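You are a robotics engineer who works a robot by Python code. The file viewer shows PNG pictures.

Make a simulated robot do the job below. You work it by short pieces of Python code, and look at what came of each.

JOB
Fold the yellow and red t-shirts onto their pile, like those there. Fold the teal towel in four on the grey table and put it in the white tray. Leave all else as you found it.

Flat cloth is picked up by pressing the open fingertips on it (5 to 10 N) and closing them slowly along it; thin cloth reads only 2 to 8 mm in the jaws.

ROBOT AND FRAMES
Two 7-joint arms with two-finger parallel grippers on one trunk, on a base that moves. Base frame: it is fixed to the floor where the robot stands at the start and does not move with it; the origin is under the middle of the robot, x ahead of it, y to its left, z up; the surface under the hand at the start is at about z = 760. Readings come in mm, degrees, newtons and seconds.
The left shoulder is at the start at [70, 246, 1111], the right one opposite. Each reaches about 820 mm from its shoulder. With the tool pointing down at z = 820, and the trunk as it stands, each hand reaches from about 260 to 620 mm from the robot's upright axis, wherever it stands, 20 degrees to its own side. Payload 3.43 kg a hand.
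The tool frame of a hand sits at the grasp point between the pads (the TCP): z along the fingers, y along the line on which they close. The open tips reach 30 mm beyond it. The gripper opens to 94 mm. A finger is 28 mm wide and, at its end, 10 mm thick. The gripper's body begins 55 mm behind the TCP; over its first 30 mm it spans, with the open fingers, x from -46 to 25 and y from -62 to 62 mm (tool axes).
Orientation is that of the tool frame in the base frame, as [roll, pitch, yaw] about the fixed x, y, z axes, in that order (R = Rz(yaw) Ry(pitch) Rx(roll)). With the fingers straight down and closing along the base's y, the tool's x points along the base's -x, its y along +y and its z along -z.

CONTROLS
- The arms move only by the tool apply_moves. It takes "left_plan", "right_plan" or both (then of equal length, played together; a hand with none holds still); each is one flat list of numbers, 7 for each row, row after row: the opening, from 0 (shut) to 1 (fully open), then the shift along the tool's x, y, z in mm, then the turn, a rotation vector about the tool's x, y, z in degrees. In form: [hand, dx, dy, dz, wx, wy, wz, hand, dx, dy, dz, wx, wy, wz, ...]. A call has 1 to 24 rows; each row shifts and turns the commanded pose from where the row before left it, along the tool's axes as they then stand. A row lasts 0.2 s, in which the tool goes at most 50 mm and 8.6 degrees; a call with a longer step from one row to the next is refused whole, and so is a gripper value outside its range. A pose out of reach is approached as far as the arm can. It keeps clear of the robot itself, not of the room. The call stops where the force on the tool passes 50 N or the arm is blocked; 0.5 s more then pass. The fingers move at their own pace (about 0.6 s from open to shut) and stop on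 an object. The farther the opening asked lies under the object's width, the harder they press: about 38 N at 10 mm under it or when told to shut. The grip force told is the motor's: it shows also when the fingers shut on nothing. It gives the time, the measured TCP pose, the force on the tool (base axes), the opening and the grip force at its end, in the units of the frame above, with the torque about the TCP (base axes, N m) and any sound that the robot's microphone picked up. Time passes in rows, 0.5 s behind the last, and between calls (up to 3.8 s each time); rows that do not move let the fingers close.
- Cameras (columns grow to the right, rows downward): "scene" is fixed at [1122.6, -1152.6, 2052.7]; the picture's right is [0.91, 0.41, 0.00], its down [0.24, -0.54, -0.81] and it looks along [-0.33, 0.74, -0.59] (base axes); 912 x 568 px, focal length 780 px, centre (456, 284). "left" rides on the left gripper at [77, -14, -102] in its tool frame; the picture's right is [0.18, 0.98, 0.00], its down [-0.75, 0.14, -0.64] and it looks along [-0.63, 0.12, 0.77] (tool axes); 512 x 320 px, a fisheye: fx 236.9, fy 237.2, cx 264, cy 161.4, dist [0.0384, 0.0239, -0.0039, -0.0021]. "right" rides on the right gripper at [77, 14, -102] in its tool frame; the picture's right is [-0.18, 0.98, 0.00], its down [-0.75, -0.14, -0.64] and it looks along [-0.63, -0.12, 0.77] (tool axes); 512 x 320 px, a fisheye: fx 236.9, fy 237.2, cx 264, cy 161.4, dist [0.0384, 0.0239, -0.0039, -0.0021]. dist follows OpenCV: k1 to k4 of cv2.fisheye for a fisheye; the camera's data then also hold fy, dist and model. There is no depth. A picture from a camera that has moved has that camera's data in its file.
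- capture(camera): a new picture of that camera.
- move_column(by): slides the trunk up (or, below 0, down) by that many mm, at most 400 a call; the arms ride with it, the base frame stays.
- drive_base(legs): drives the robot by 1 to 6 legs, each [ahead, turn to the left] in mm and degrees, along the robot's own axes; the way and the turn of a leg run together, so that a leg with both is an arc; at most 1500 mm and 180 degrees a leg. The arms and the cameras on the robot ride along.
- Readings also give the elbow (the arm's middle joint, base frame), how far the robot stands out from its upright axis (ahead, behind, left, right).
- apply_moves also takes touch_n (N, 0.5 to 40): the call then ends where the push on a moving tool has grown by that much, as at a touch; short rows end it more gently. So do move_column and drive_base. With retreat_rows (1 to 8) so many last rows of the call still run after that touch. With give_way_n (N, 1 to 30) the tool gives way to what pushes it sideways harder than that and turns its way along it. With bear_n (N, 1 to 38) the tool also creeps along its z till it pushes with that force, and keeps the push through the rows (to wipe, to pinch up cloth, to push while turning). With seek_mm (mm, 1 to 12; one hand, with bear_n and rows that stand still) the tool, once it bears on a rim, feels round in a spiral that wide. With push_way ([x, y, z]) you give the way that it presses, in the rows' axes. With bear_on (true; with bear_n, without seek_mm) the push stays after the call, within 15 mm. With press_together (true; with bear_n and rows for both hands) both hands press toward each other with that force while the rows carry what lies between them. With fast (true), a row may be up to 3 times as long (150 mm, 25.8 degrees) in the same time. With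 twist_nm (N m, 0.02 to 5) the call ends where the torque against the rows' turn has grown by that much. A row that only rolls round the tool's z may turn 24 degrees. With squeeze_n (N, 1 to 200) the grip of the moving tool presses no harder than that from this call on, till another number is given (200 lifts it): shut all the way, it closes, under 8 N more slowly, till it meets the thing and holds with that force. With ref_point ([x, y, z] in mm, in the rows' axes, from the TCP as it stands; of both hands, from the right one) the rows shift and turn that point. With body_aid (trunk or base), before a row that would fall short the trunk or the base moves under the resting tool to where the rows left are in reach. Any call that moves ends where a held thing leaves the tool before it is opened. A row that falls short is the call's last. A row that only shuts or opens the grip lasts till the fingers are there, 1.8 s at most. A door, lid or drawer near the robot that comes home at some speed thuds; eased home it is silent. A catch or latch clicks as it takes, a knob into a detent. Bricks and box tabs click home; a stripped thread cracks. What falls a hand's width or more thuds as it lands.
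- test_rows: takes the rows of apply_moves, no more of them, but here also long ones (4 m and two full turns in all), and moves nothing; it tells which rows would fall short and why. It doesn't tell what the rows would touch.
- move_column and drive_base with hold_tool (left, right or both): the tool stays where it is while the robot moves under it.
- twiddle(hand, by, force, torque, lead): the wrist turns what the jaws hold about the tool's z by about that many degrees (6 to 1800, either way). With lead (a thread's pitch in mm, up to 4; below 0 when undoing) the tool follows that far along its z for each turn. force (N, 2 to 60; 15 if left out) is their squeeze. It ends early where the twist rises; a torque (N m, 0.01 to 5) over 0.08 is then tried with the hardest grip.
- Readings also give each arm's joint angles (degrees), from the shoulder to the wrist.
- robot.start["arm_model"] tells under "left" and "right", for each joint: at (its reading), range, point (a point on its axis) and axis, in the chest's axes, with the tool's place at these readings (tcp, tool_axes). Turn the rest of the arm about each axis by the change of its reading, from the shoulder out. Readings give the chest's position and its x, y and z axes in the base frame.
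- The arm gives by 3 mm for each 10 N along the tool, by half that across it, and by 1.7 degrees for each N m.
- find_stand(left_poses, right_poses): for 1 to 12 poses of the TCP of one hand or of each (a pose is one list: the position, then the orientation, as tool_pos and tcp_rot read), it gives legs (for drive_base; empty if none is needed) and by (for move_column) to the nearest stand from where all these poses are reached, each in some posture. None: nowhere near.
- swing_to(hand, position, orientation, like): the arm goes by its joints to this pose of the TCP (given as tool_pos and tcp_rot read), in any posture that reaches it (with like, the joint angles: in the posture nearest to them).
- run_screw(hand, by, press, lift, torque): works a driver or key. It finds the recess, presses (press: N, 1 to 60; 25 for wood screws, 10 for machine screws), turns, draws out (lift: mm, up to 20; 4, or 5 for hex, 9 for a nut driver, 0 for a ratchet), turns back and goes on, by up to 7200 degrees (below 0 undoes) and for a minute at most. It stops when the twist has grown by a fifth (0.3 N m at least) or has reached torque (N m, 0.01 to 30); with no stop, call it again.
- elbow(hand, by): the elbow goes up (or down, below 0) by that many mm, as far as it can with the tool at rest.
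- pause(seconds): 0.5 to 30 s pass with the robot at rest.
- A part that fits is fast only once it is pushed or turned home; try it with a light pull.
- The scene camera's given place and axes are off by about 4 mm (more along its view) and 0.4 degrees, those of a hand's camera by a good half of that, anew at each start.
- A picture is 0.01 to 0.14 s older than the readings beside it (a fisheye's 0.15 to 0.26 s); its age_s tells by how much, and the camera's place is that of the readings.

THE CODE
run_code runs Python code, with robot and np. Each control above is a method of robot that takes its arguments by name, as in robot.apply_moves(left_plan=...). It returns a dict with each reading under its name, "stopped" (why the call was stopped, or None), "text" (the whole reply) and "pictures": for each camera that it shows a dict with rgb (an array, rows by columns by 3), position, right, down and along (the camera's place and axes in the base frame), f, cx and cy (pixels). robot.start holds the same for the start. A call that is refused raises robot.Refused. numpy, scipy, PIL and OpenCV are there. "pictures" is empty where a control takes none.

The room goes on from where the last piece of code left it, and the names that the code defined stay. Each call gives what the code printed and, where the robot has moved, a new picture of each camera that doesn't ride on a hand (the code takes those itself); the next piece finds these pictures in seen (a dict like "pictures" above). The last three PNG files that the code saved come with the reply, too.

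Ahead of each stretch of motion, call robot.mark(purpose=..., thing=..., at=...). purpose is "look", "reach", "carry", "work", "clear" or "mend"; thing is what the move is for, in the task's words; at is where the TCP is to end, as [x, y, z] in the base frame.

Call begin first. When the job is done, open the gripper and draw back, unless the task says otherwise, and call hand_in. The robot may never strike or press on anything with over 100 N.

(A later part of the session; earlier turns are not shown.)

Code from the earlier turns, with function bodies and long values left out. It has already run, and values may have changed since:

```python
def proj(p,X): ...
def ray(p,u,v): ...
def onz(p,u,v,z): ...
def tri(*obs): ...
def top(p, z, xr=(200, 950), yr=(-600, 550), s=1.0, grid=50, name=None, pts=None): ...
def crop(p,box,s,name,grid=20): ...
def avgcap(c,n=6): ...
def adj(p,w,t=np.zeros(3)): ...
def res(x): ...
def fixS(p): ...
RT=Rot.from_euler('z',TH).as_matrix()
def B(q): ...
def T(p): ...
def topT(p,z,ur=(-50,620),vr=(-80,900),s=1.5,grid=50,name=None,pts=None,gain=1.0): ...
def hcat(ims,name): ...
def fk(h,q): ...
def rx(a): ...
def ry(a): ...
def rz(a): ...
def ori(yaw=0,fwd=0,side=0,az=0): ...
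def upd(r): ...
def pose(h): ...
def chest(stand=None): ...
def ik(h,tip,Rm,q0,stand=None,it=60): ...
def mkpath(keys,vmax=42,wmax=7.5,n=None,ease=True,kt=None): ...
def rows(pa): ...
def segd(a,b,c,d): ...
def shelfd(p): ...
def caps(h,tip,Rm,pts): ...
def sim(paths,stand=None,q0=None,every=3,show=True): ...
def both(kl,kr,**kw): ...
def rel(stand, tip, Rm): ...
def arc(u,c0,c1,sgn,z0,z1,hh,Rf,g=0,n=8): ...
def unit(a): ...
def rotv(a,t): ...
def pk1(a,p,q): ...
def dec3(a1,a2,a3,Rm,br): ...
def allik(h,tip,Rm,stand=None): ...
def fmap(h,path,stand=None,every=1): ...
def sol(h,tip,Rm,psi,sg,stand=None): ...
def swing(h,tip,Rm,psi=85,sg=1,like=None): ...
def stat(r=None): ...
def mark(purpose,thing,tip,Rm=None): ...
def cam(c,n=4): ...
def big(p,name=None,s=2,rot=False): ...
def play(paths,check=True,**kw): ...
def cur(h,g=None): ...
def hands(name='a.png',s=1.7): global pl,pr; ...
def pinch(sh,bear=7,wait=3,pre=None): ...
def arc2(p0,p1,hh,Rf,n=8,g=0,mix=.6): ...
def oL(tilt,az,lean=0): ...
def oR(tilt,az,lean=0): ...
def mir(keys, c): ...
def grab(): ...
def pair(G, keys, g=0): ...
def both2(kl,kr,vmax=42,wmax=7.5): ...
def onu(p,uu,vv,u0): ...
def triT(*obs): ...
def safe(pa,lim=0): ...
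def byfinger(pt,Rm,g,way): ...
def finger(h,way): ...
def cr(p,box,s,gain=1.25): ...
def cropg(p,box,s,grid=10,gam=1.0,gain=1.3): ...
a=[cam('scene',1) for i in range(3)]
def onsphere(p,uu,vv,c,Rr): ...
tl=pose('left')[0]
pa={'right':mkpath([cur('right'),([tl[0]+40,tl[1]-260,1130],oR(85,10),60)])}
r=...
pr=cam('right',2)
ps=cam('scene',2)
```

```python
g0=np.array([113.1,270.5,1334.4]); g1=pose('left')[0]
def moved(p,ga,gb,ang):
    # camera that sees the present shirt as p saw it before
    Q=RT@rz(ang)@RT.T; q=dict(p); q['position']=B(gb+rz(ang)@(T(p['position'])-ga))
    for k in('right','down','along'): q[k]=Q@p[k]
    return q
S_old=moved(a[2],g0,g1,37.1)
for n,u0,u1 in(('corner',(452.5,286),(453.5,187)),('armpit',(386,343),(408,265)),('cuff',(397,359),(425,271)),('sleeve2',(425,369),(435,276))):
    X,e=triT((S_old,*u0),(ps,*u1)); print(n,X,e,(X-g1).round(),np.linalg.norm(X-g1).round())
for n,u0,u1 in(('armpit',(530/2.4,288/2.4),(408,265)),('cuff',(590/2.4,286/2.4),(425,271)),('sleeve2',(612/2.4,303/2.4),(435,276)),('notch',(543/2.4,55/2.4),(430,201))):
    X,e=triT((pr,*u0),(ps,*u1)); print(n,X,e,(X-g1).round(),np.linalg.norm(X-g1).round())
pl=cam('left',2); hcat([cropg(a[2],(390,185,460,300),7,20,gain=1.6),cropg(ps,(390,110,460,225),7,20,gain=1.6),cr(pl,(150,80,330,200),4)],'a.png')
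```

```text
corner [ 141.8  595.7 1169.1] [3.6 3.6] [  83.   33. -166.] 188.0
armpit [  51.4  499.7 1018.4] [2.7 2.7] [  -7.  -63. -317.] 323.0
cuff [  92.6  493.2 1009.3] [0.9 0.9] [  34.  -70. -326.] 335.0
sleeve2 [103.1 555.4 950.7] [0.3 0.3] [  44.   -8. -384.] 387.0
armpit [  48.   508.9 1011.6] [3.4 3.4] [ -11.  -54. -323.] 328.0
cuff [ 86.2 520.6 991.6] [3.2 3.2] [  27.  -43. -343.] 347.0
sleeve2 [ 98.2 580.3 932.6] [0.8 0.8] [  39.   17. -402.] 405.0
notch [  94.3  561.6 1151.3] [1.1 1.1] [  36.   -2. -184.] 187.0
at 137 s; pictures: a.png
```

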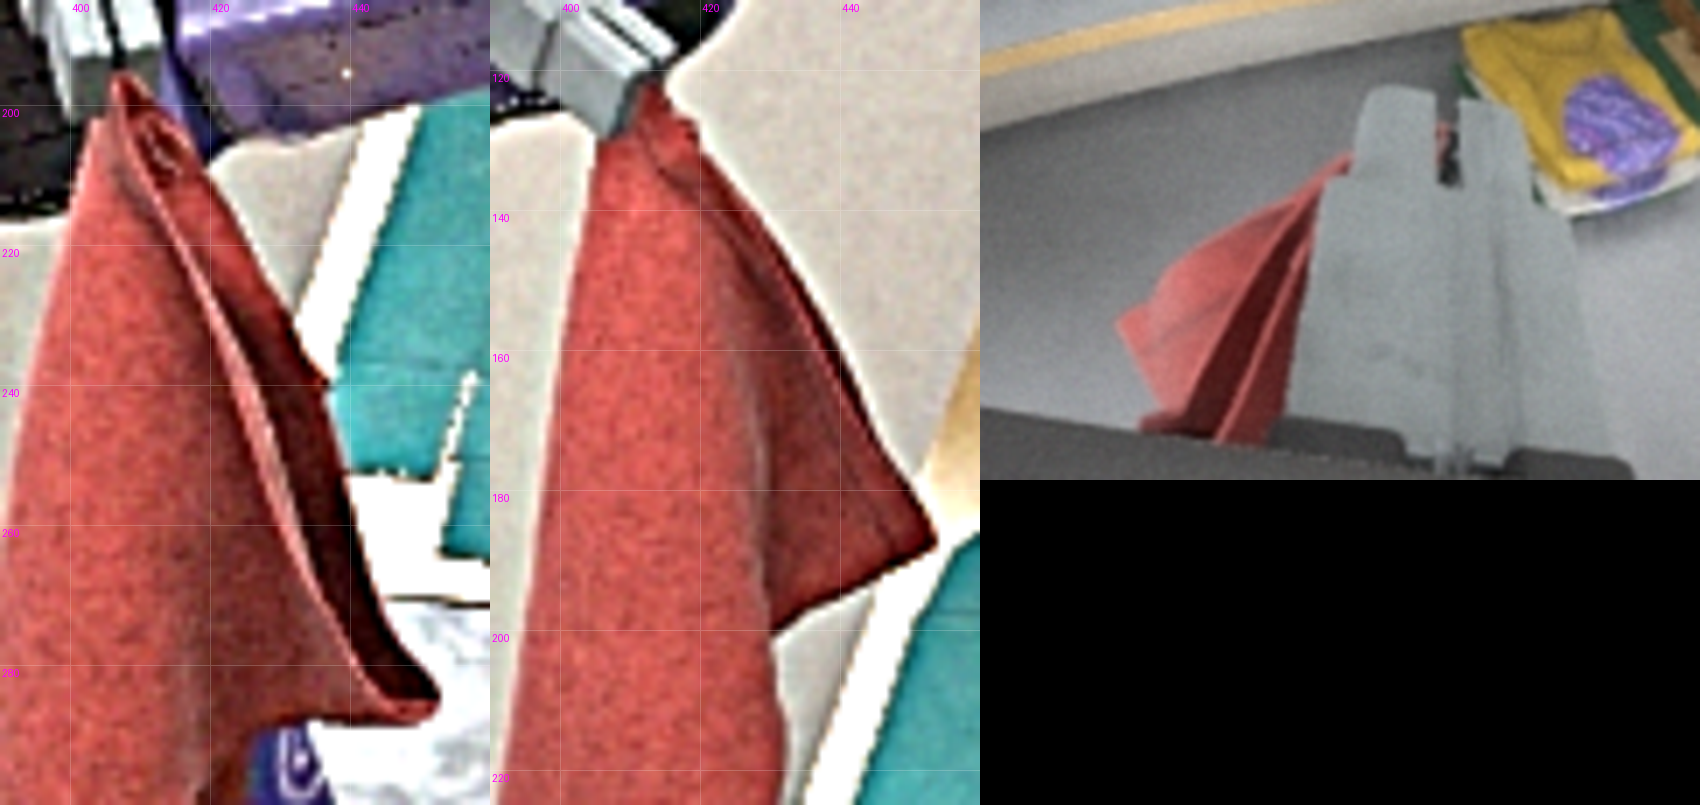

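```python
PS_c,PR_c=ps,pr
pa={'left':mkpath([cur('left',0),([60,600,1240],oL(68,0),0)],wmax=6)}
sim(pa,every=4)
mark('work','red t-shirt',*pa['left'][-1][:2])
r=play(pa)
```

```text
0 l e0 q[111  30 133 119  31 119  18] el[ -42  919 1223] sh354 | arms 320
 4 l e0 q[ 92  38 146 124  51  99   7] el[ -41  958 1142] sh337 | arms 315
 8 l e0 q[ 80  50 146 119  90  79 -23] el[ -78 1003 1101] sh307 | arms 311
11 l e0 q[ 75  48 146 112 101  85 -45] el[ -73  997 1082] sh274 | arms 311
{'err': 0, 'shelf': 202, 'arms': 311, 'table': 267}
l tip [  60.2  600.6 1240.1] z [ 0.   -0.93 -0.37] x [-0.   -0.37  0.93] F [ 1.   2.6 -1.1] w 1.8 g 38.4 q [ 85  55 133 112 112  77 -47] el [ -94. 1019. 1116.]
r tip [  98.8  303.2 1129.6] z [ 0.18  0.98 -0.09] x [0.01 0.09 1.  ] F [-1.3 -2.4  0.8] w 59.4 g 0.0 q [  86   93  100  112  154   73 -102] el [-266.   11. 1116.]
chest [-349.  547. 1112.] 0.0 t 139.5
at 140 s; pictures: scene
```

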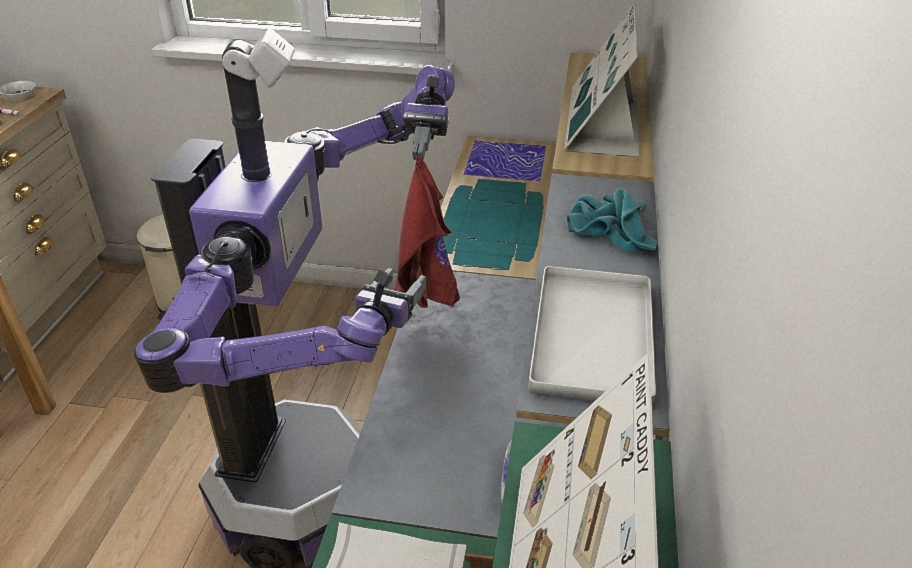

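```python
pr=cam('right',3); ps=cam('scene',3); pl=cam('left',3)
hcat([cropg(pr,(150,0,300,170),5,20),cropg(ps,(385,140,470,310),5,20,gain=1.5),cr(pl,(170,60,330,200),3.5)],'a.png')
```

```text
at 144 s; pictures: a.png
```

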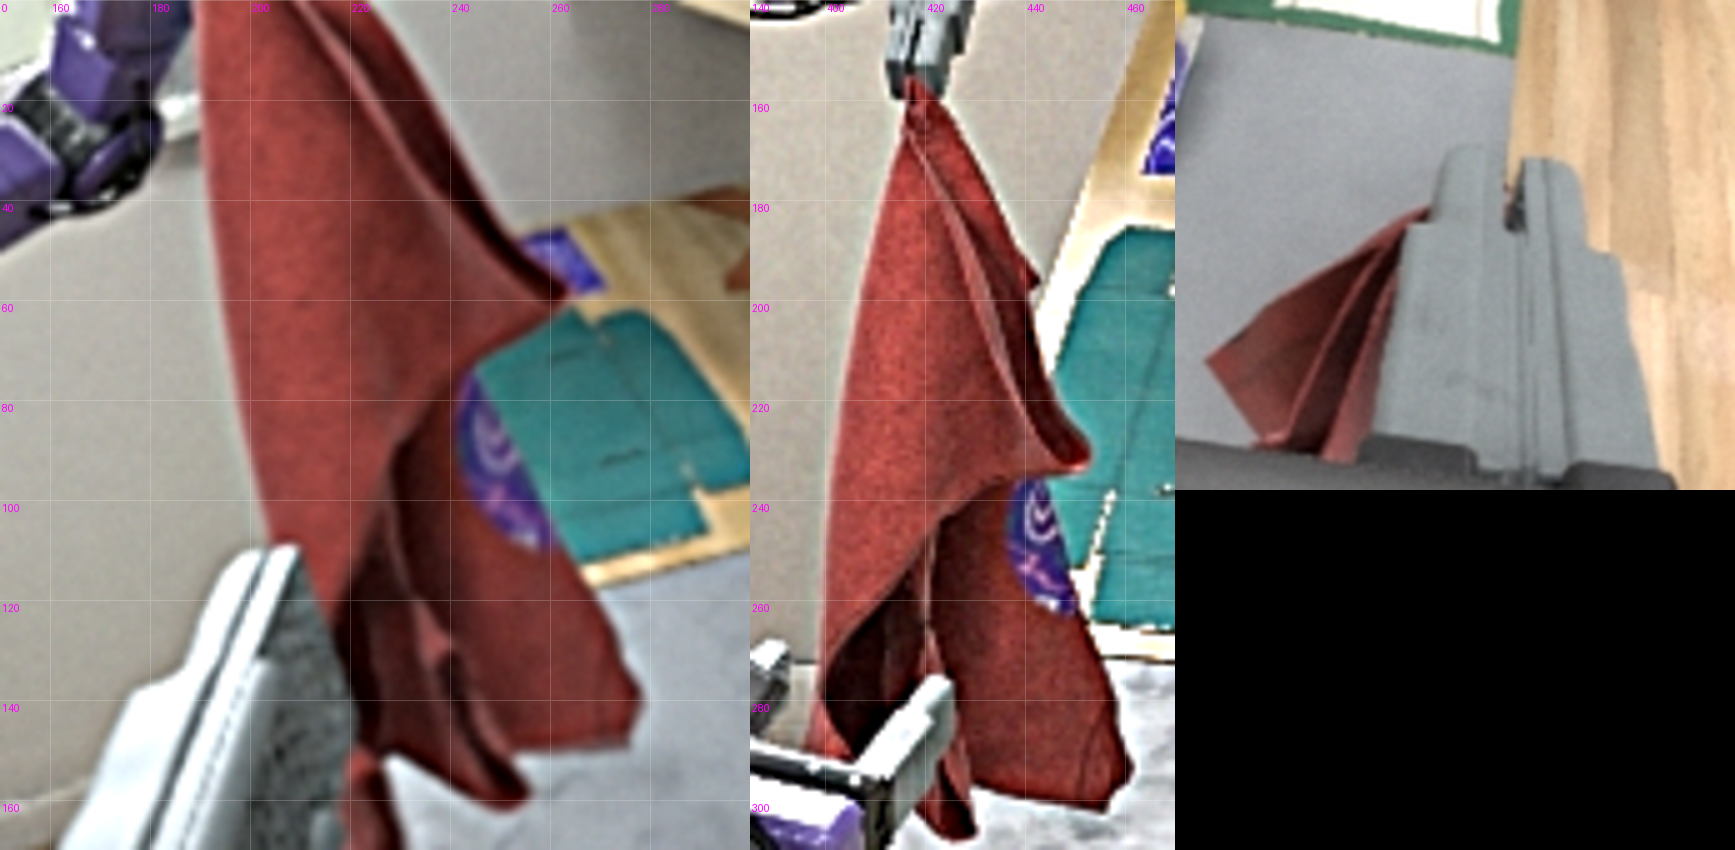

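```python
g1=pose('left')[0]
A_,e=triT((pr,263,59.3),(ps,452,233)); print('A',A_,e,A_-g1)
A3,e=triT((pr,263,59.3),(ps,452,233),(pl,170+32/3.5,60+360/3.5)); print('A3',A3,e)
N_,e=triT((pr,229,88),(ps,423,244)); print('notch',N_,e,N_-g1)
S_,e=triT((pr,244.5,72),(ps,436,235.5)); print('seam',S_,e)
H_,e=triT((pr,238,39),(ps,437,213)); print('hem near edge',H_,e)
print('cam',T(pr['position']).round())
```

```text
A [ 141.1  563.5 1073.6] [2.6 2.6] [  80.91964024  -37.09070195 -166.4618022 ]
A3 [ 143.5  561.  1075.5] [4.6 2.2 4.8]
notch [  73.9  554.3 1041.9] [3.5 3.5] [  13.71964024  -46.29070195 -198.1618022 ]
seam [ 104.6  564.3 1060.4] [1. 1.]
hem near edge [ 107.4  567.  1119.1] [0.6 0.6]
cam [  92.  178. 1218.]
at 144 s; pictures: none, as the robot has not moved
```

```python
gL=np.array([50,620,1240.]); ang=-45
Ap=gL+rz(ang)@(np.array([143,562,1075.])-g1); print(Ap)
Rg=oR(92,-40); d=Rg[:,2]
pa=both2([cur('left',0),(gL,oL(64,ang),0)],[cur('right'),(Ap-75*d,Rg,50)],wmax=6)
pa['right']+=mkpath([(Ap-75*d,Rg,50),(Ap+24*d,Rg,40)])[1:]
pa['right']+=mkpath([(Ap+24*d,Rg,40),([60,520,1150],oR(65,-15),0),([60,470,1330],oR(60,0),0)])[1:]
fmap('left',pa['left'],None,3); fmap('right',pa['right'],None,3); sim(pa,every=3);
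```

```text
[  81.27458219  534.14992374 1074.9381978 ]
     psi    |        |        |        |        |        | (| = -45,0,45,90,135,180)  j6>0 / j6<0
l  0 112  ...........................++######+++...........   ........................+++####+++...............
l  3 104  ..........................+++#######++...........   ....................+++++########+++.............
l  6  91  ........................++++#########+++.........   .........+++++++++++++###########++++............
l  9  80  ..................+++++++############+++.........   .............+++++##############++++.............
l 10  79  .............+..++++++++#############+++.........   .............++++###############++++...+.........
     psi    |        |        |        |        |        | (| = -45,0,45,90,135,180)  j6>0 / j6<0
r  0 111  .........+++...+++............+++................   ........+##+++++++............##+................
r  3 104  ...........++...++..........++++#+...............   .........+######+++++++++########+...............
r  6  90  ...........................+++#####+++...........   ...........+#######################+++...........
r  9  71  .......................+++++#########+++.........   ..............++#####################+++.........
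r 12  81  ..........................++++########+++........   ............+#########################+++........
r 15  94  ..........++....+..........++++######++++........   .........+++#########################++++........
r 18 107  ..........+++++++++.......+++#######+++..........   .......+++++++++++++################+++..........
r 21 106  ..........................++########++...........   .....................++++######++++..............
r 24  93  .........................+++#########++..........   ........................+++++++.....+++..........
 0 l e0 q[ 85  55 133 112 112  77 -47] el[ -95 1019 1116] sh274 | r e0 q[  86   93  100  111  153   73 -102] el[-265   10 1116] sh202 | arms 312
 3 l e0 q[ 86  50 132 104 115  89 -63] el[ -75 1001 1117] sh263 | r e0 q[  85   80   98  104  152   82 -108] el[-200   21 1109] sh160 | arms 282
 6 l e0 q[ 90  42 128  91 114 108 -83] el[ -49  971 1128] sh234 | r e0 q[  83   60   97   90  146   98 -118] el[-109   66 1095] sh80 | arms 246
 9 l e0 q[  95   35  122   80  109  128 -103] el[ -30  940 1147] sh215 | r e0 q[  83   39   94   71  137  118 -131] el[ -37  143 1083] sh14 | arms 222
12 l e0 q[  95   34  121   79  108  131 -107] el[ -28  935 1150] sh213 | r e0 q[  81   37   95   81  143  104 -124] el[ -33  149 1077] sh48 | arms 176
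15 l e0 q[  95   34  121   79  108  131 -107] el[ -28  935 1150] sh213 | r e0 q[  85   43   95   94  146   88 -112] el[ -48  126 1093] sh89 | arms 156
18 l e0 q[  95   34  121   79  108  131 -107] el[ -28  935 1150] sh213 | r e0 q[101  54  94 107 139  73 -85] el[ -90   83 1150] sh176 | arms 125
21 l e0 q[  95   34  121   79  108  131 -107] el[ -28  935 1150] sh213 | r e0 q[116  58  95 106 133  77 -66] el[-118   73 1194] sh262 | arms 112
24 l e0 q[  95   34  121   79  108  131 -107] el[ -28  935 1150] sh213 | r e0 q[129  53  97  93 128  88 -58] el[-127   87 1238] sh343 | arms 161
{'err': 0, 'shelf': 6, 'arms': 111, 'table': 233}
at 144 s; pictures: none, as the robot has not moved
```

```python
gL=np.array([20,620,1240.]); ang=-45
Ap=gL+rz(ang)@(np.array([143,562,1075.])-g1)
Rg=oR(88,-40); d=Rg[:,2]
pa=both2([cur('left',0),(gL,oL(64,ang),0)],[cur('right'),(Ap-70*d,Rg,50)],wmax=5.5)
if safe(pa,10):
    mark('reach','red t-shirt',Ap,Rg); r=play(pa)
```

```text
{'err': 0, 'shelf': 38, 'arms': 211, 'table': 253}
l tip [  19.8  619.1 1240.2] z [-0.63 -0.64 -0.44] x [-0.31 -0.31  0.9 ] F [-0.1  2.7 -1. ] w 1.8 g 38.1 q [  97   39  118   87  117  123 -101] el [ -42.  957. 1154.]
r tip [  95.   480.4 1077.2] z [-0.64  0.77 -0.03] x [-0.02  0.03  1.  ] F [ 0.2 -2.3  1.4] w 50.4 g 0.1 q [  82   42   98   80  135  113 -126] el [ -45.  130. 1082.]
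chest [-349.  547. 1110.] 0.0 t 146.4
at 147 s; pictures: scene
```

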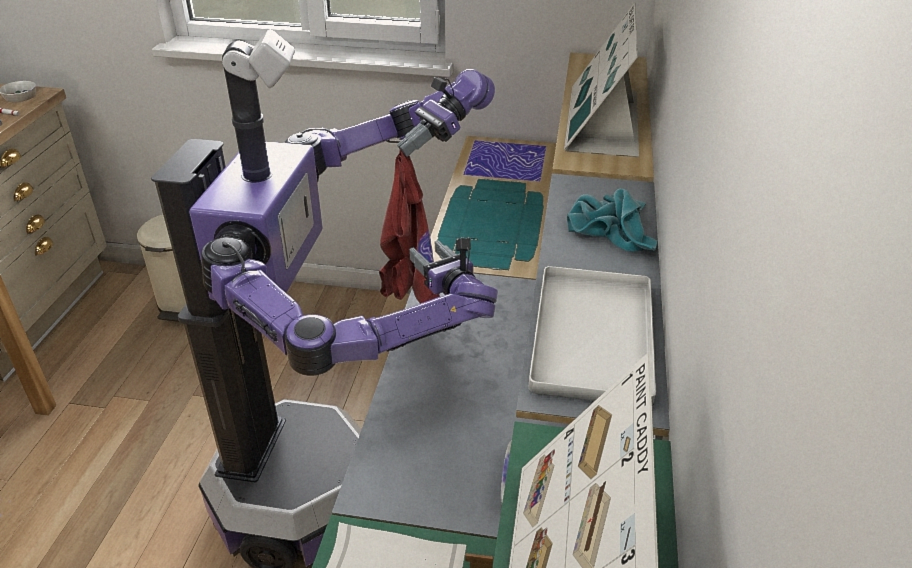

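```python
pr=cam('right',3); ps=cam('scene',3); pl=cam('left',3)
hcat([cropg(pr,(160,0,340,170),5,20),cropg(ps,(365,140,460,310),5,20,gain=1.5)],'a.png'); print(Ap,proj(pr,B(Ap)),proj(ps,B(Ap)))
```

```text
[  51.27458219  534.14992374 1074.9381978 ] [263.64033466  83.4076638 ] [409.92934834 234.86955799]
at 149 s; pictures: a.png
```

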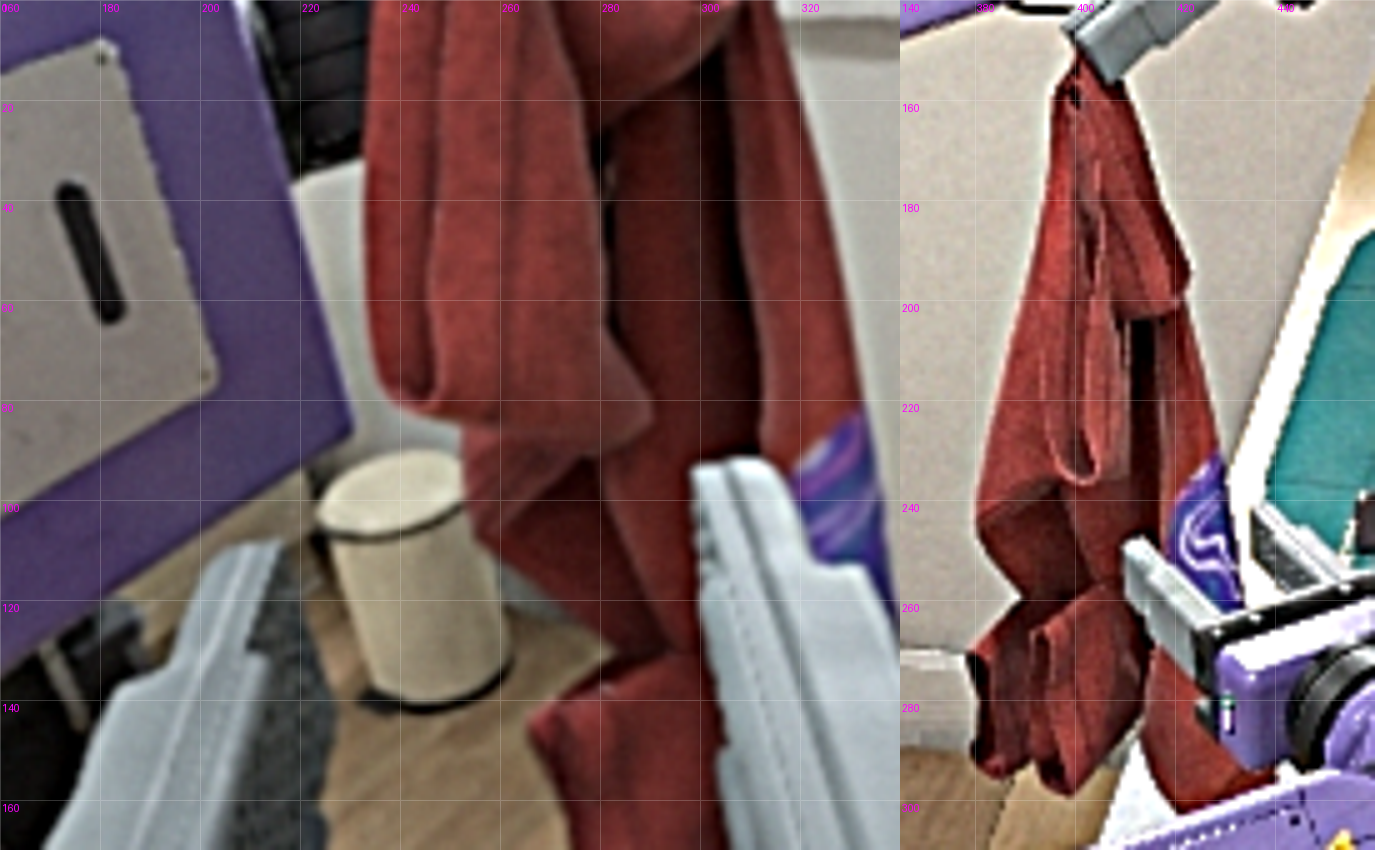

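```python
A_,e=triT((pr,245,83),(ps,401,237)); print('A',A_,e,A_-pose('left')[0])
K_,e=triT((pr,289,84),(ps,410,231)); print('knee',K_,e)
print('edge L',triT((pr,233.5,62),(ps,393,220))); print('edge R',triT((pr,246,58),(ps,400.5,219)))
print('B',triT((pr,304,5),(ps,422,199)))
crop(pl,(130,60,330,200),4,'a.png',20); print(proj(pl,B(A_)))
```

```text
A [  32.4  528.  1073.5] [2.2 2.2] [  12.61567565  -91.06598252 -166.69594635]
knee [  39.   586.6 1049.5] [0.5 0.5]
edge L (array([   8.2,  546.8, 1094.6]), array([6.3, 6.3]))
edge R (array([  25. ,  549.1, 1098.2]), array([5.9, 5.9]))
B (array([  67. ,  593.4, 1134.1]), array([1.7, 1.7]))
[194.07174635 146.65731763]
at 149 s; pictures: a.png
```

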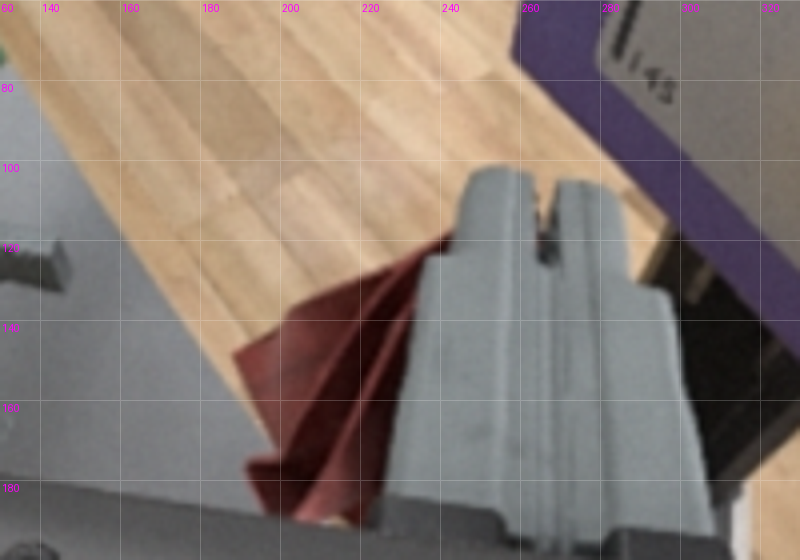

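```python
Rg=oR(88,-8)
pa={'right':mkpath([cur('right'),([40,488,1078],Rg,60),([31,525,1078],Rg,60),([29,551,1078],Rg,56)],vmax=22,wmax=6)}
pa['right']+=mkpath([pa['right'][-1],([29,551,1078],Rg,16),([29,551,1078],Rg,0),([29,551,1078],Rg,0)],n=4,kt=[0,2,3,4],ease=False)[1:]
if safe(pa,10):
    mark('reach','red t-shirt',*pa['right'][-1][:2]); r=play(pa)
    pr=cam('right',2); ps=cam('scene',2)
    hcat([cropg(pr,(160,0,360,170),4,20),cropg(ps,(365,140,460,310),4,20,gain=1.5)],'a.png')
```

```text
{'err': 0, 'shelf': 40, 'arms': 159, 'table': 253}
l tip [  19.9  620.  1239.9] z [-0.63 -0.64 -0.44] x [-0.31 -0.31  0.9 ] F [-0.6  2.4 -0.6] w 1.8 g 38.0 q [  97   39  118   87  117  124 -101] el [ -42.  957. 1154.]
r tip [  28.5  550.9 1078.1] z [-0.14  0.99 -0.04] x [-0.01  0.04  1.  ] F [-0.7 -2.5  1. ] w 2.7 g 33.4 q [ 70  63 107 126 152  44 -92] el [-128.   56. 1066.]
chest [-349.  548. 1110.] 0.0 t 153.2
at 154 s; pictures: scene, a.png
```

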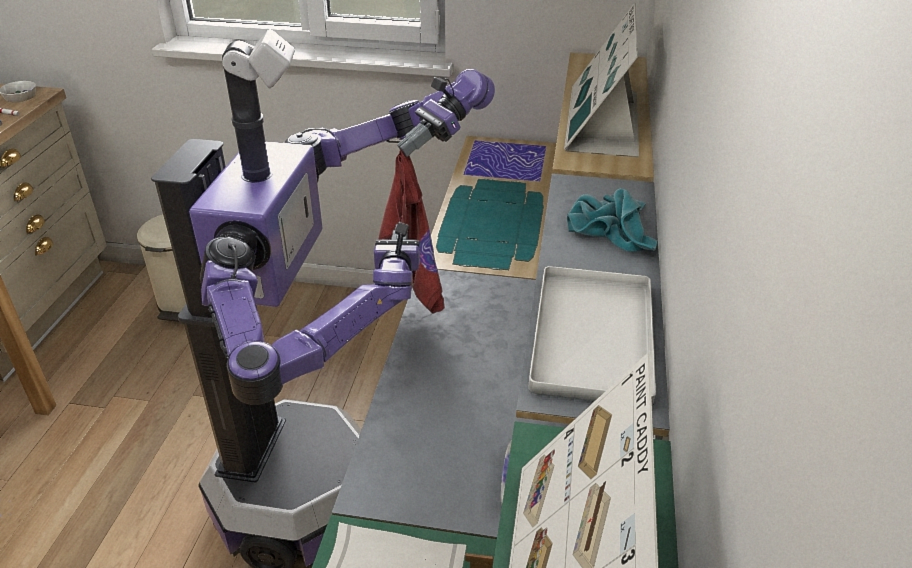

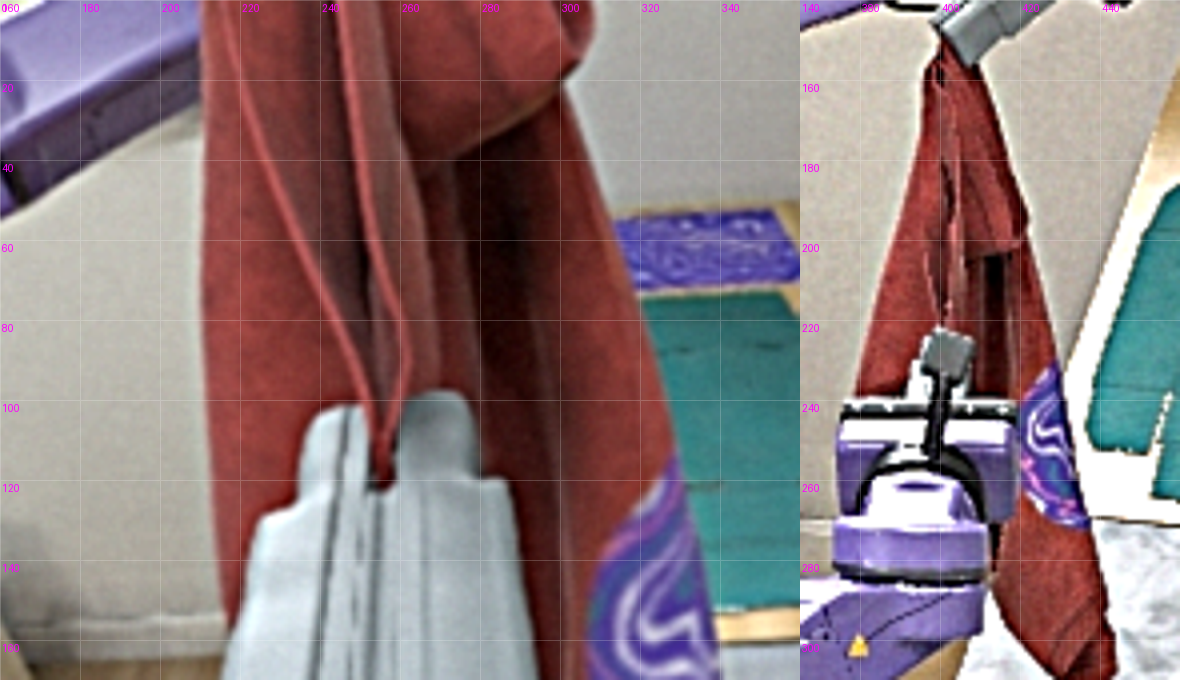

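```python
kl=[cur('left',0),([28,660,1215],oL(64,-30),0),([35,665,1190],oL(66,-15),0),([38,690,1185],oL(68,-10),50),([50,770,1120],oL(80,-5),60),([55,790,1090],oL(85,0),60)]
kr=[cur('right',0),([34,530,1150],oR(66,-6),0),([38,515,1235],oR(42,-3),0),([40,512,1275],oR(36,0),0),([42,505,1330],oR(35,0),0),([42,505,1345],oR(35,0),0)]
pa=both(kl,kr,kt=[0,3,6,8,11,12],vmax=32,wmax=6.5)
print([round(np.linalg.norm(a[0]-b[0])) for a,b in zip(pa['left'],pa['right'])],[round(a[2]) for a in pa['left']])
sim(pa,every=4)
mark('work','red t-shirt',*kr[-1][:2]); r=play(pa)
```

```text
[176, 171, 162, 154, 148, 142, 141, 147, 157, 171, 191, 217, 255, 299, 340, 368, 383] [0, 0, 0, 0, 0, 0, 0, 0, 0, 21, 42, 52, 55, 57, 60, 60, 60]
 0 l e0 q[  97   39  118   87  117  123 -101] el[ -42  957 1154] sh230 | r e0 q[ 70  63 107 125 152  44 -92] el[-128   56 1066] sh216 | arms 159
 4 l e0 q[ 92  53 121  97 120 113 -92] el[ -85 1009 1134] sh233 | r e0 q[ 98  63 101 123 133  57 -62] el[-123   57 1138] sh244 | arms 136
 8 l e0 q[ 86  66 123 110 125  92 -78] el[-138 1048 1117] sh245 | r e0 q[125  47  98 102 114  93 -53] el[-101  111 1240] sh309 | arms 146
12 l e0 q[ 76  81 124 113 136  88 -89] el[-210 1076 1111] sh233 | r e0 q[135  38  96  87 109 109 -58] el[-106  148 1287] sh357 | arms 244
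16 l e0 q[  63   95  115  113  152   85 -115] el[-272 1085 1121] sh221 | r e0 q[139  32  94  76 107 118 -64] el[-111  172 1310] sh383 | arms 373
{'err': 0, 'shelf': 213, 'arms': 130, 'table': 251}
l tip [  55.6  789.9 1090.3] z [-0.   -1.   -0.09] x [-0.   -0.09  1.  ] F [1.  3.5 0.2] w 60.3 g 0.1 q [  68   95  111  112  152   86 -115] el [-271. 1084. 1119.]
r tip [  43.4  503.7 1344.9] z [-0.01  0.58 -0.82] x [0.   0.82 0.58] F [-0.3 -0.7 -0.5] w 2.7 g 33.0 q [139  32  95  75 107 118 -65] el [-110.  171. 1308.]
chest [-349.  548. 1110.] 0.0 t 158.1
at 158 s; pictures: scene
```

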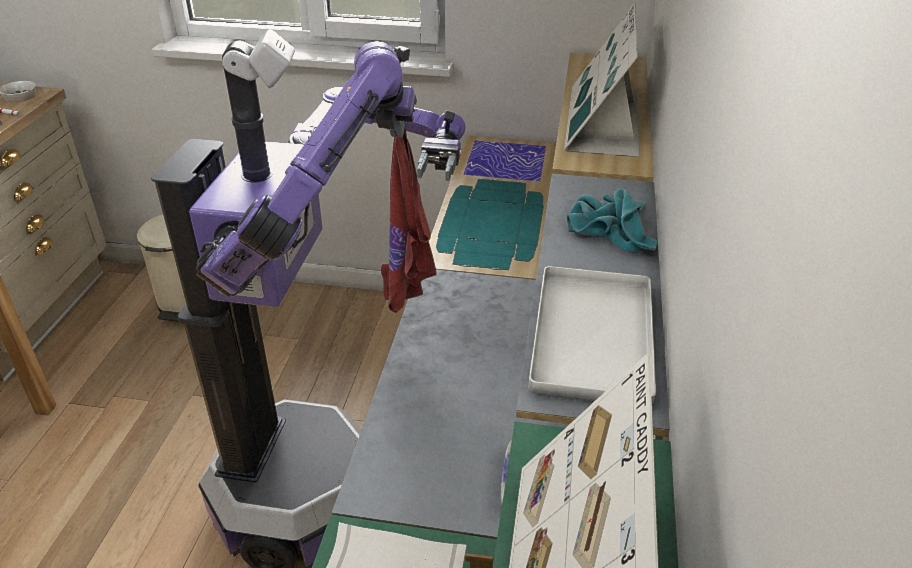

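```python
pl=cam('left',3); ps=cam('scene',3)
hcat([cropg(pl,(170,0,370,190),4.5 and 4,20),cropg(ps,(365,130,470,340),4,20,gain=1.5)],'a.png')
```

```text
at 162 s; pictures: a.png
```

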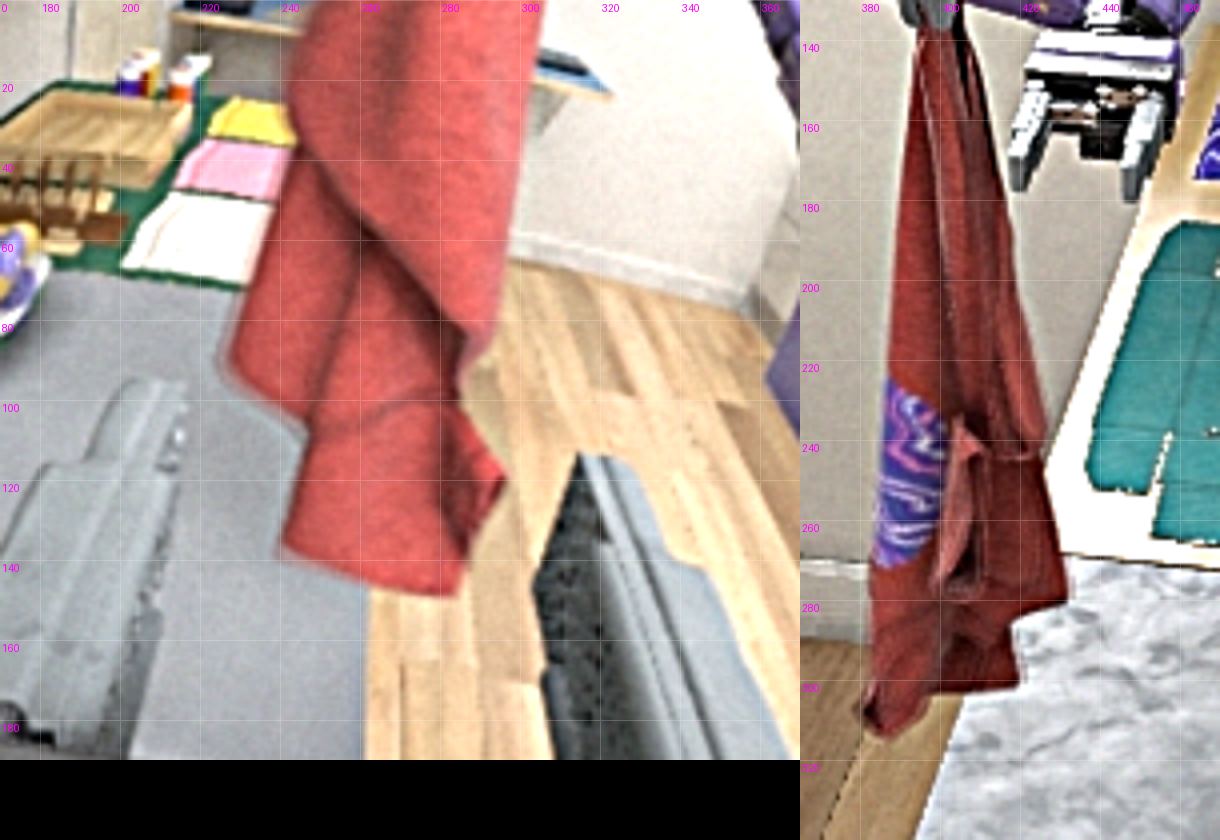

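```python
pr=cam('right',3); ps=cam('scene',8)
hcat([cropg(ps,(380,180,440,290),8,10,gain=1.9),cropg(pr,(170,40,370,210),5,20)],'a.png')
print(triT((pl,226,92),(ps,431.5,280)),triT((pl,241,137),(ps,419.5,301)),triT((pl,243,26),(ps,426,244)))
```

```text
(array([103.2, 527. , 959.1]), array([2.6, 2.6])) (array([ 65.2, 548.9, 874.9]), array([0., 0.])) (array([  94.2,  500.4, 1077.7]), array([1., 1.]))
at 164 s; pictures: a.png
```

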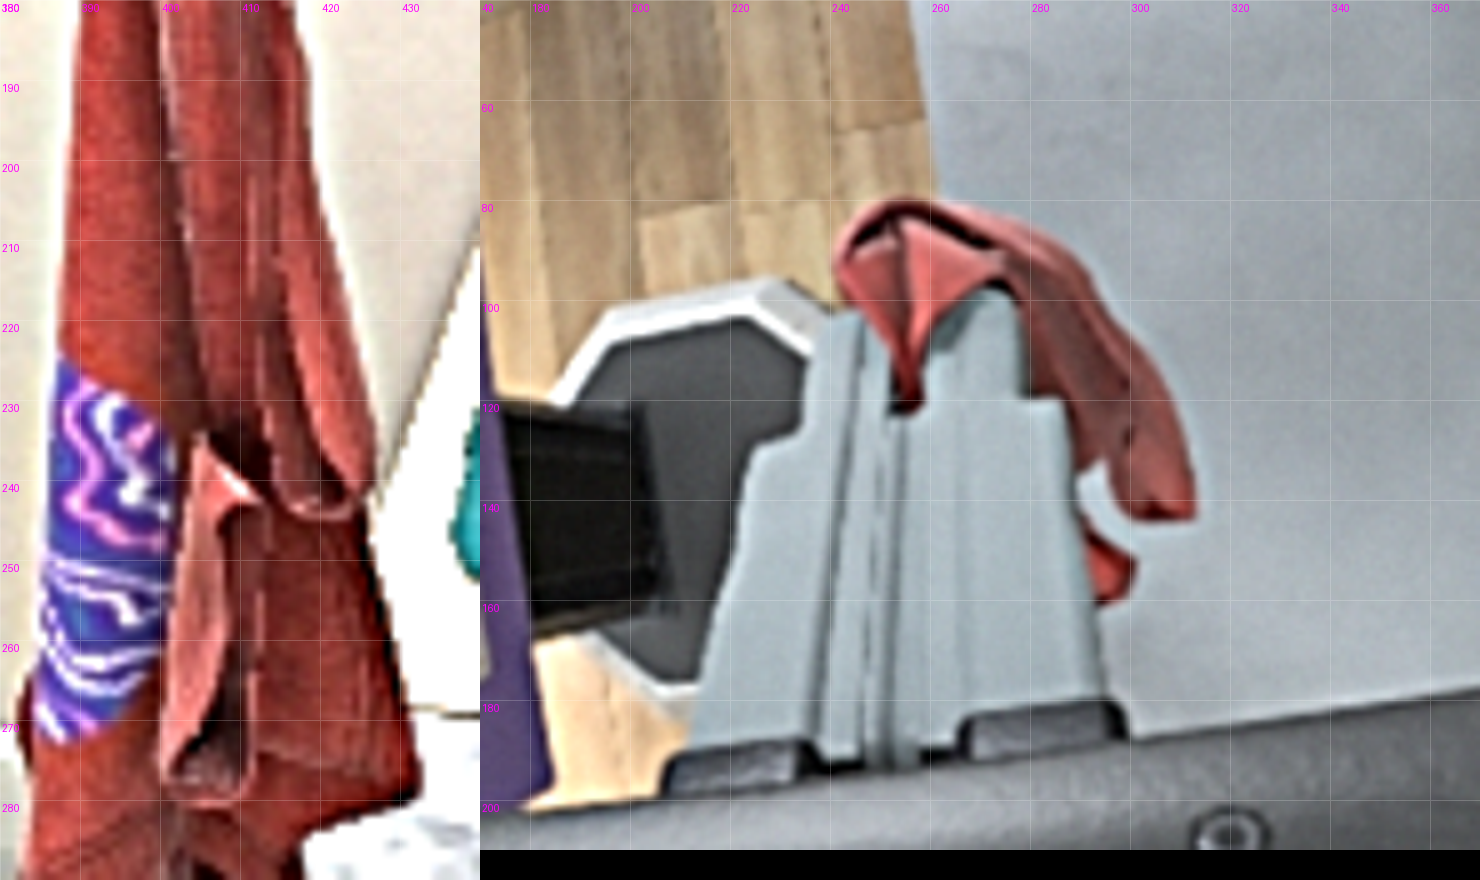

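```python
print(triT((pr,305,143),(ps,420,244.5)),triT((pr,312,143),(ps,425.5,242.5)),triT((pr,298,142),(ps,414.5,243)))
tr,Rr=pose('right'); RrA=Rr.copy()
kr=[(tr,Rr,0),([60,505,1335],Rr@rz(88),0),([75,505,1325],Rr@rz(176),0)]
pa={'right':mkpath(kr,wmax=7.4)}; sim(pa,every=6)
mark('work','red t-shirt',*kr[-1][:2]); r=play(pa)
```

```text
(array([  84.5,  482.9, 1086.6]), array([1., 1.])) (array([  96.5,  481.6, 1094. ]), array([1.7, 1.7])) (array([  72.2,  486.1, 1087. ]), array([0.4, 0.4]))
 0 r e0 q[139  32  95  75 107 118 -65] el[-109  171 1308] sh382 | arms 373
 6 r e0 q[140  32  91  75 110 116 -23] el[-113  173 1312] sh373 | arms 369
12 r e0 q[143  32  86  74 114 114  24] el[-118  174 1317] sh362 | arms 365
18 r e0 q[145  31  80  74 118 112  72] el[-125  177 1324] sh352 | arms 362
23 r e0 q[148  30  75  73 122 110 104] el[-131  180 1330] sh345 | arms 360
{'err': 0, 'shelf': 220, 'arms': 360, 'table': 278}
l tip [  55.6  790.1 1090.3] z [-0.   -1.   -0.09] x [ 0.   -0.09  1.  ] F [0.9 3.  0. ] w 60.3 g 0.1 q [  68   95  111  112  152   86 -115] el [-271. 1084. 1119.]
r tip [  74.5  505.8 1324.7] z [-0.01  0.57 -0.82] x [ 0.07 -0.82 -0.57] F [-1.3 -1.   0.2] w 2.7 g 33.7 q [147  30  75  74 122 110 104] el [-129.  181. 1329.]
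chest [-349.  548. 1110.] 0.0 t 169.2
at 169 s; pictures: scene
```

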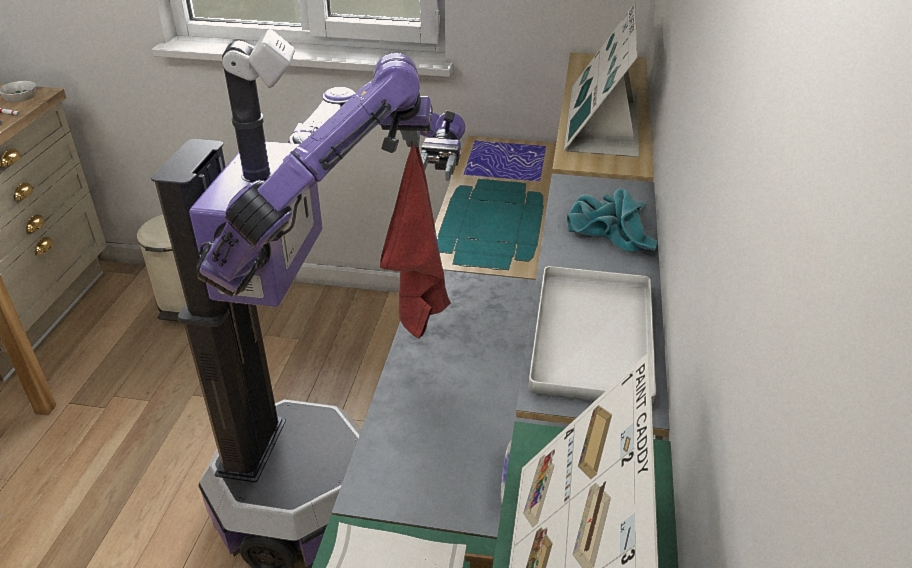

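```python
pl=cam('left',3); ps=cam('scene',3); pr=cam('right',3)
hcat([cropg(pl,(190,0,350,170),4,20),cropg(ps,(375,150,465,320),4,20,gain=1.6),cropg(pr,(170,40,350,210),4,20)],'a.png')
```

```text
at 173 s; pictures: a.png
```

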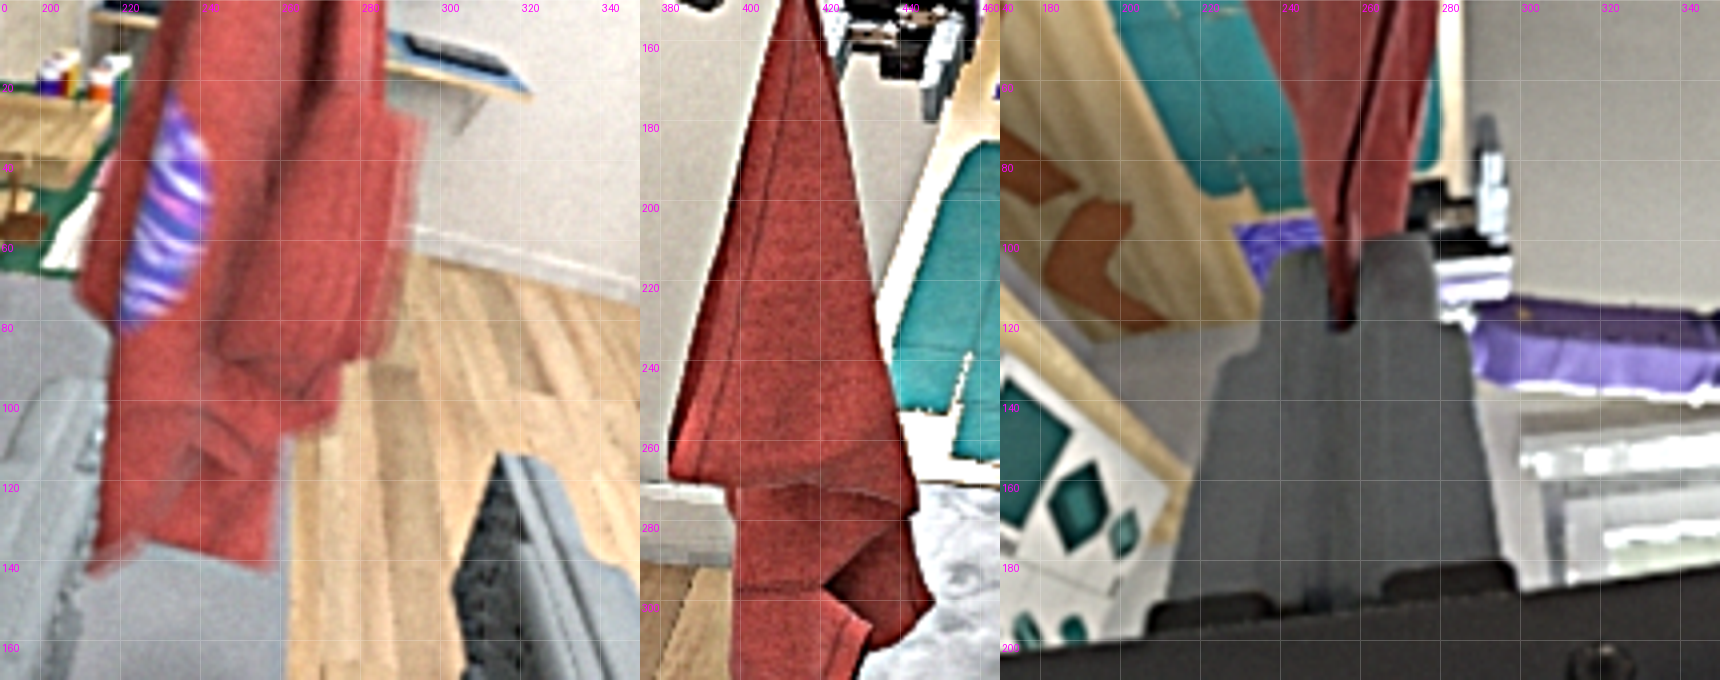

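```python
pl=cam('left',1); ps=cam('scene',1)
hcat([cropg(pl,(200,0,330,150),5,20),cropg(ps,(370,200,465,345),5,20,gain=1.6)],'a.png')
print(onsphere(ps,382,269,pose('right')[0],300))
```

```text
[array([  68.,  236., 1195.]), array([   7.,  443., 1039.])]
at 173 s; pictures: a.png
```

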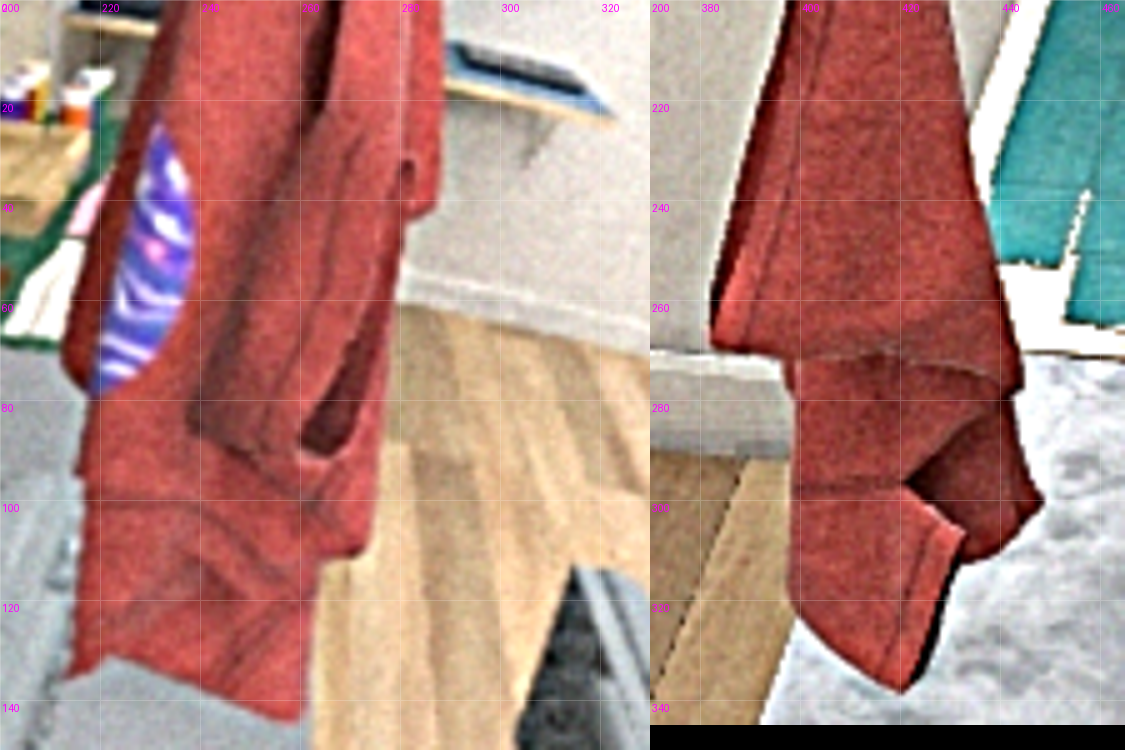

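```python
print(triT((pl,286,42.5),(ps,382,269)))
tr,Rr=pose('right')
kr=[(tr,Rr,0),([105,500,1335],rz(-65)@Rr@rz(25),0)]
kl=[cur('left'),([40,690,1055],oL(86,5),60)]
pa=both2(kl,kr,wmax=5.5); sim(pa,every=6)
mark('work','red t-shirt',*kr[-1][:2]); r=play(pa)
```

```text
(array([   8.1,  436.4, 1044.4]), array([1.1, 1.1]))
 0 l e0 q[  68   95  111  112  152   85 -115] el[-271 1085 1119] sh220 | r e0 q[147  30  75  73 122 110 104] el[-130  181 1329] sh345 | arms 359
 6 l e0 q[  67   95  110  119  156   75 -113] el[-273 1085 1119] sh233 | r e0 q[155  34  71  82 121  96 142] el[-160  164 1338] sh341 | arms 345
12 l e0 q[  66   94  108  126  160   63 -111] el[-268 1085 1115] sh244 | r e37 q[169  24  51  86 131  85 171] el[-208  204 1376] sh337 | arms 333
16 l e0 q[  65   93  107  129  162   56 -110] el[-262 1085 1112] sh250 | r e176 q[169   8  30  90 155  80 171] el[-199  276 1389] sh309 | arms 329
{'err': 176, 'shelf': 220, 'arms': 329, 'table': 238}
l tip [  40.1  689.9 1055. ] z [ 0.09 -0.99 -0.07] x [ 0.01 -0.07  1.  ] F [1.  3.4 0. ] w 60.3 g 0.1 q [  66   93  106  129  161   56 -110] el [-261. 1084. 1112.]
r tip [ 105.5  499.5 1335.7] z [ 0.52  0.25 -0.82] x [-0.84  0.01 -0.54] F [-1.1 -1.  -0.8] w 2.7 g 33.7 q [116  17 133  83  15 159 174] el [ -34.  236. 1253.]
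chest [-349.  548. 1111.] 0.0 t 177.5
at 178 s; pictures: scene
```

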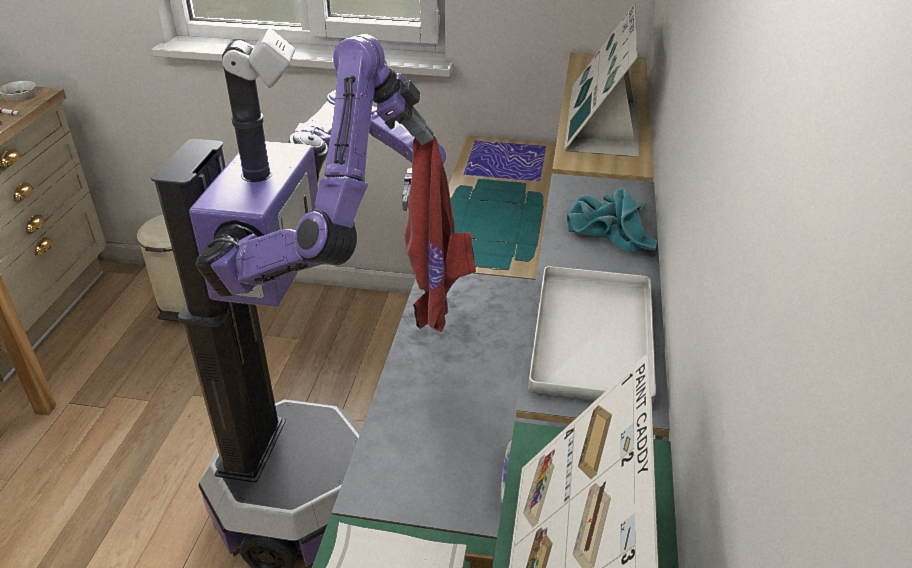

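```python
pl=cam('left',1); ps=cam('scene',1)
hcat([cropg(pl,(170,0,350,170),5,20),cropg(ps,(375,160,480,330),5,20,gain=1.6)],'a.png')
```

```text
at 179 s; pictures: a.png
```

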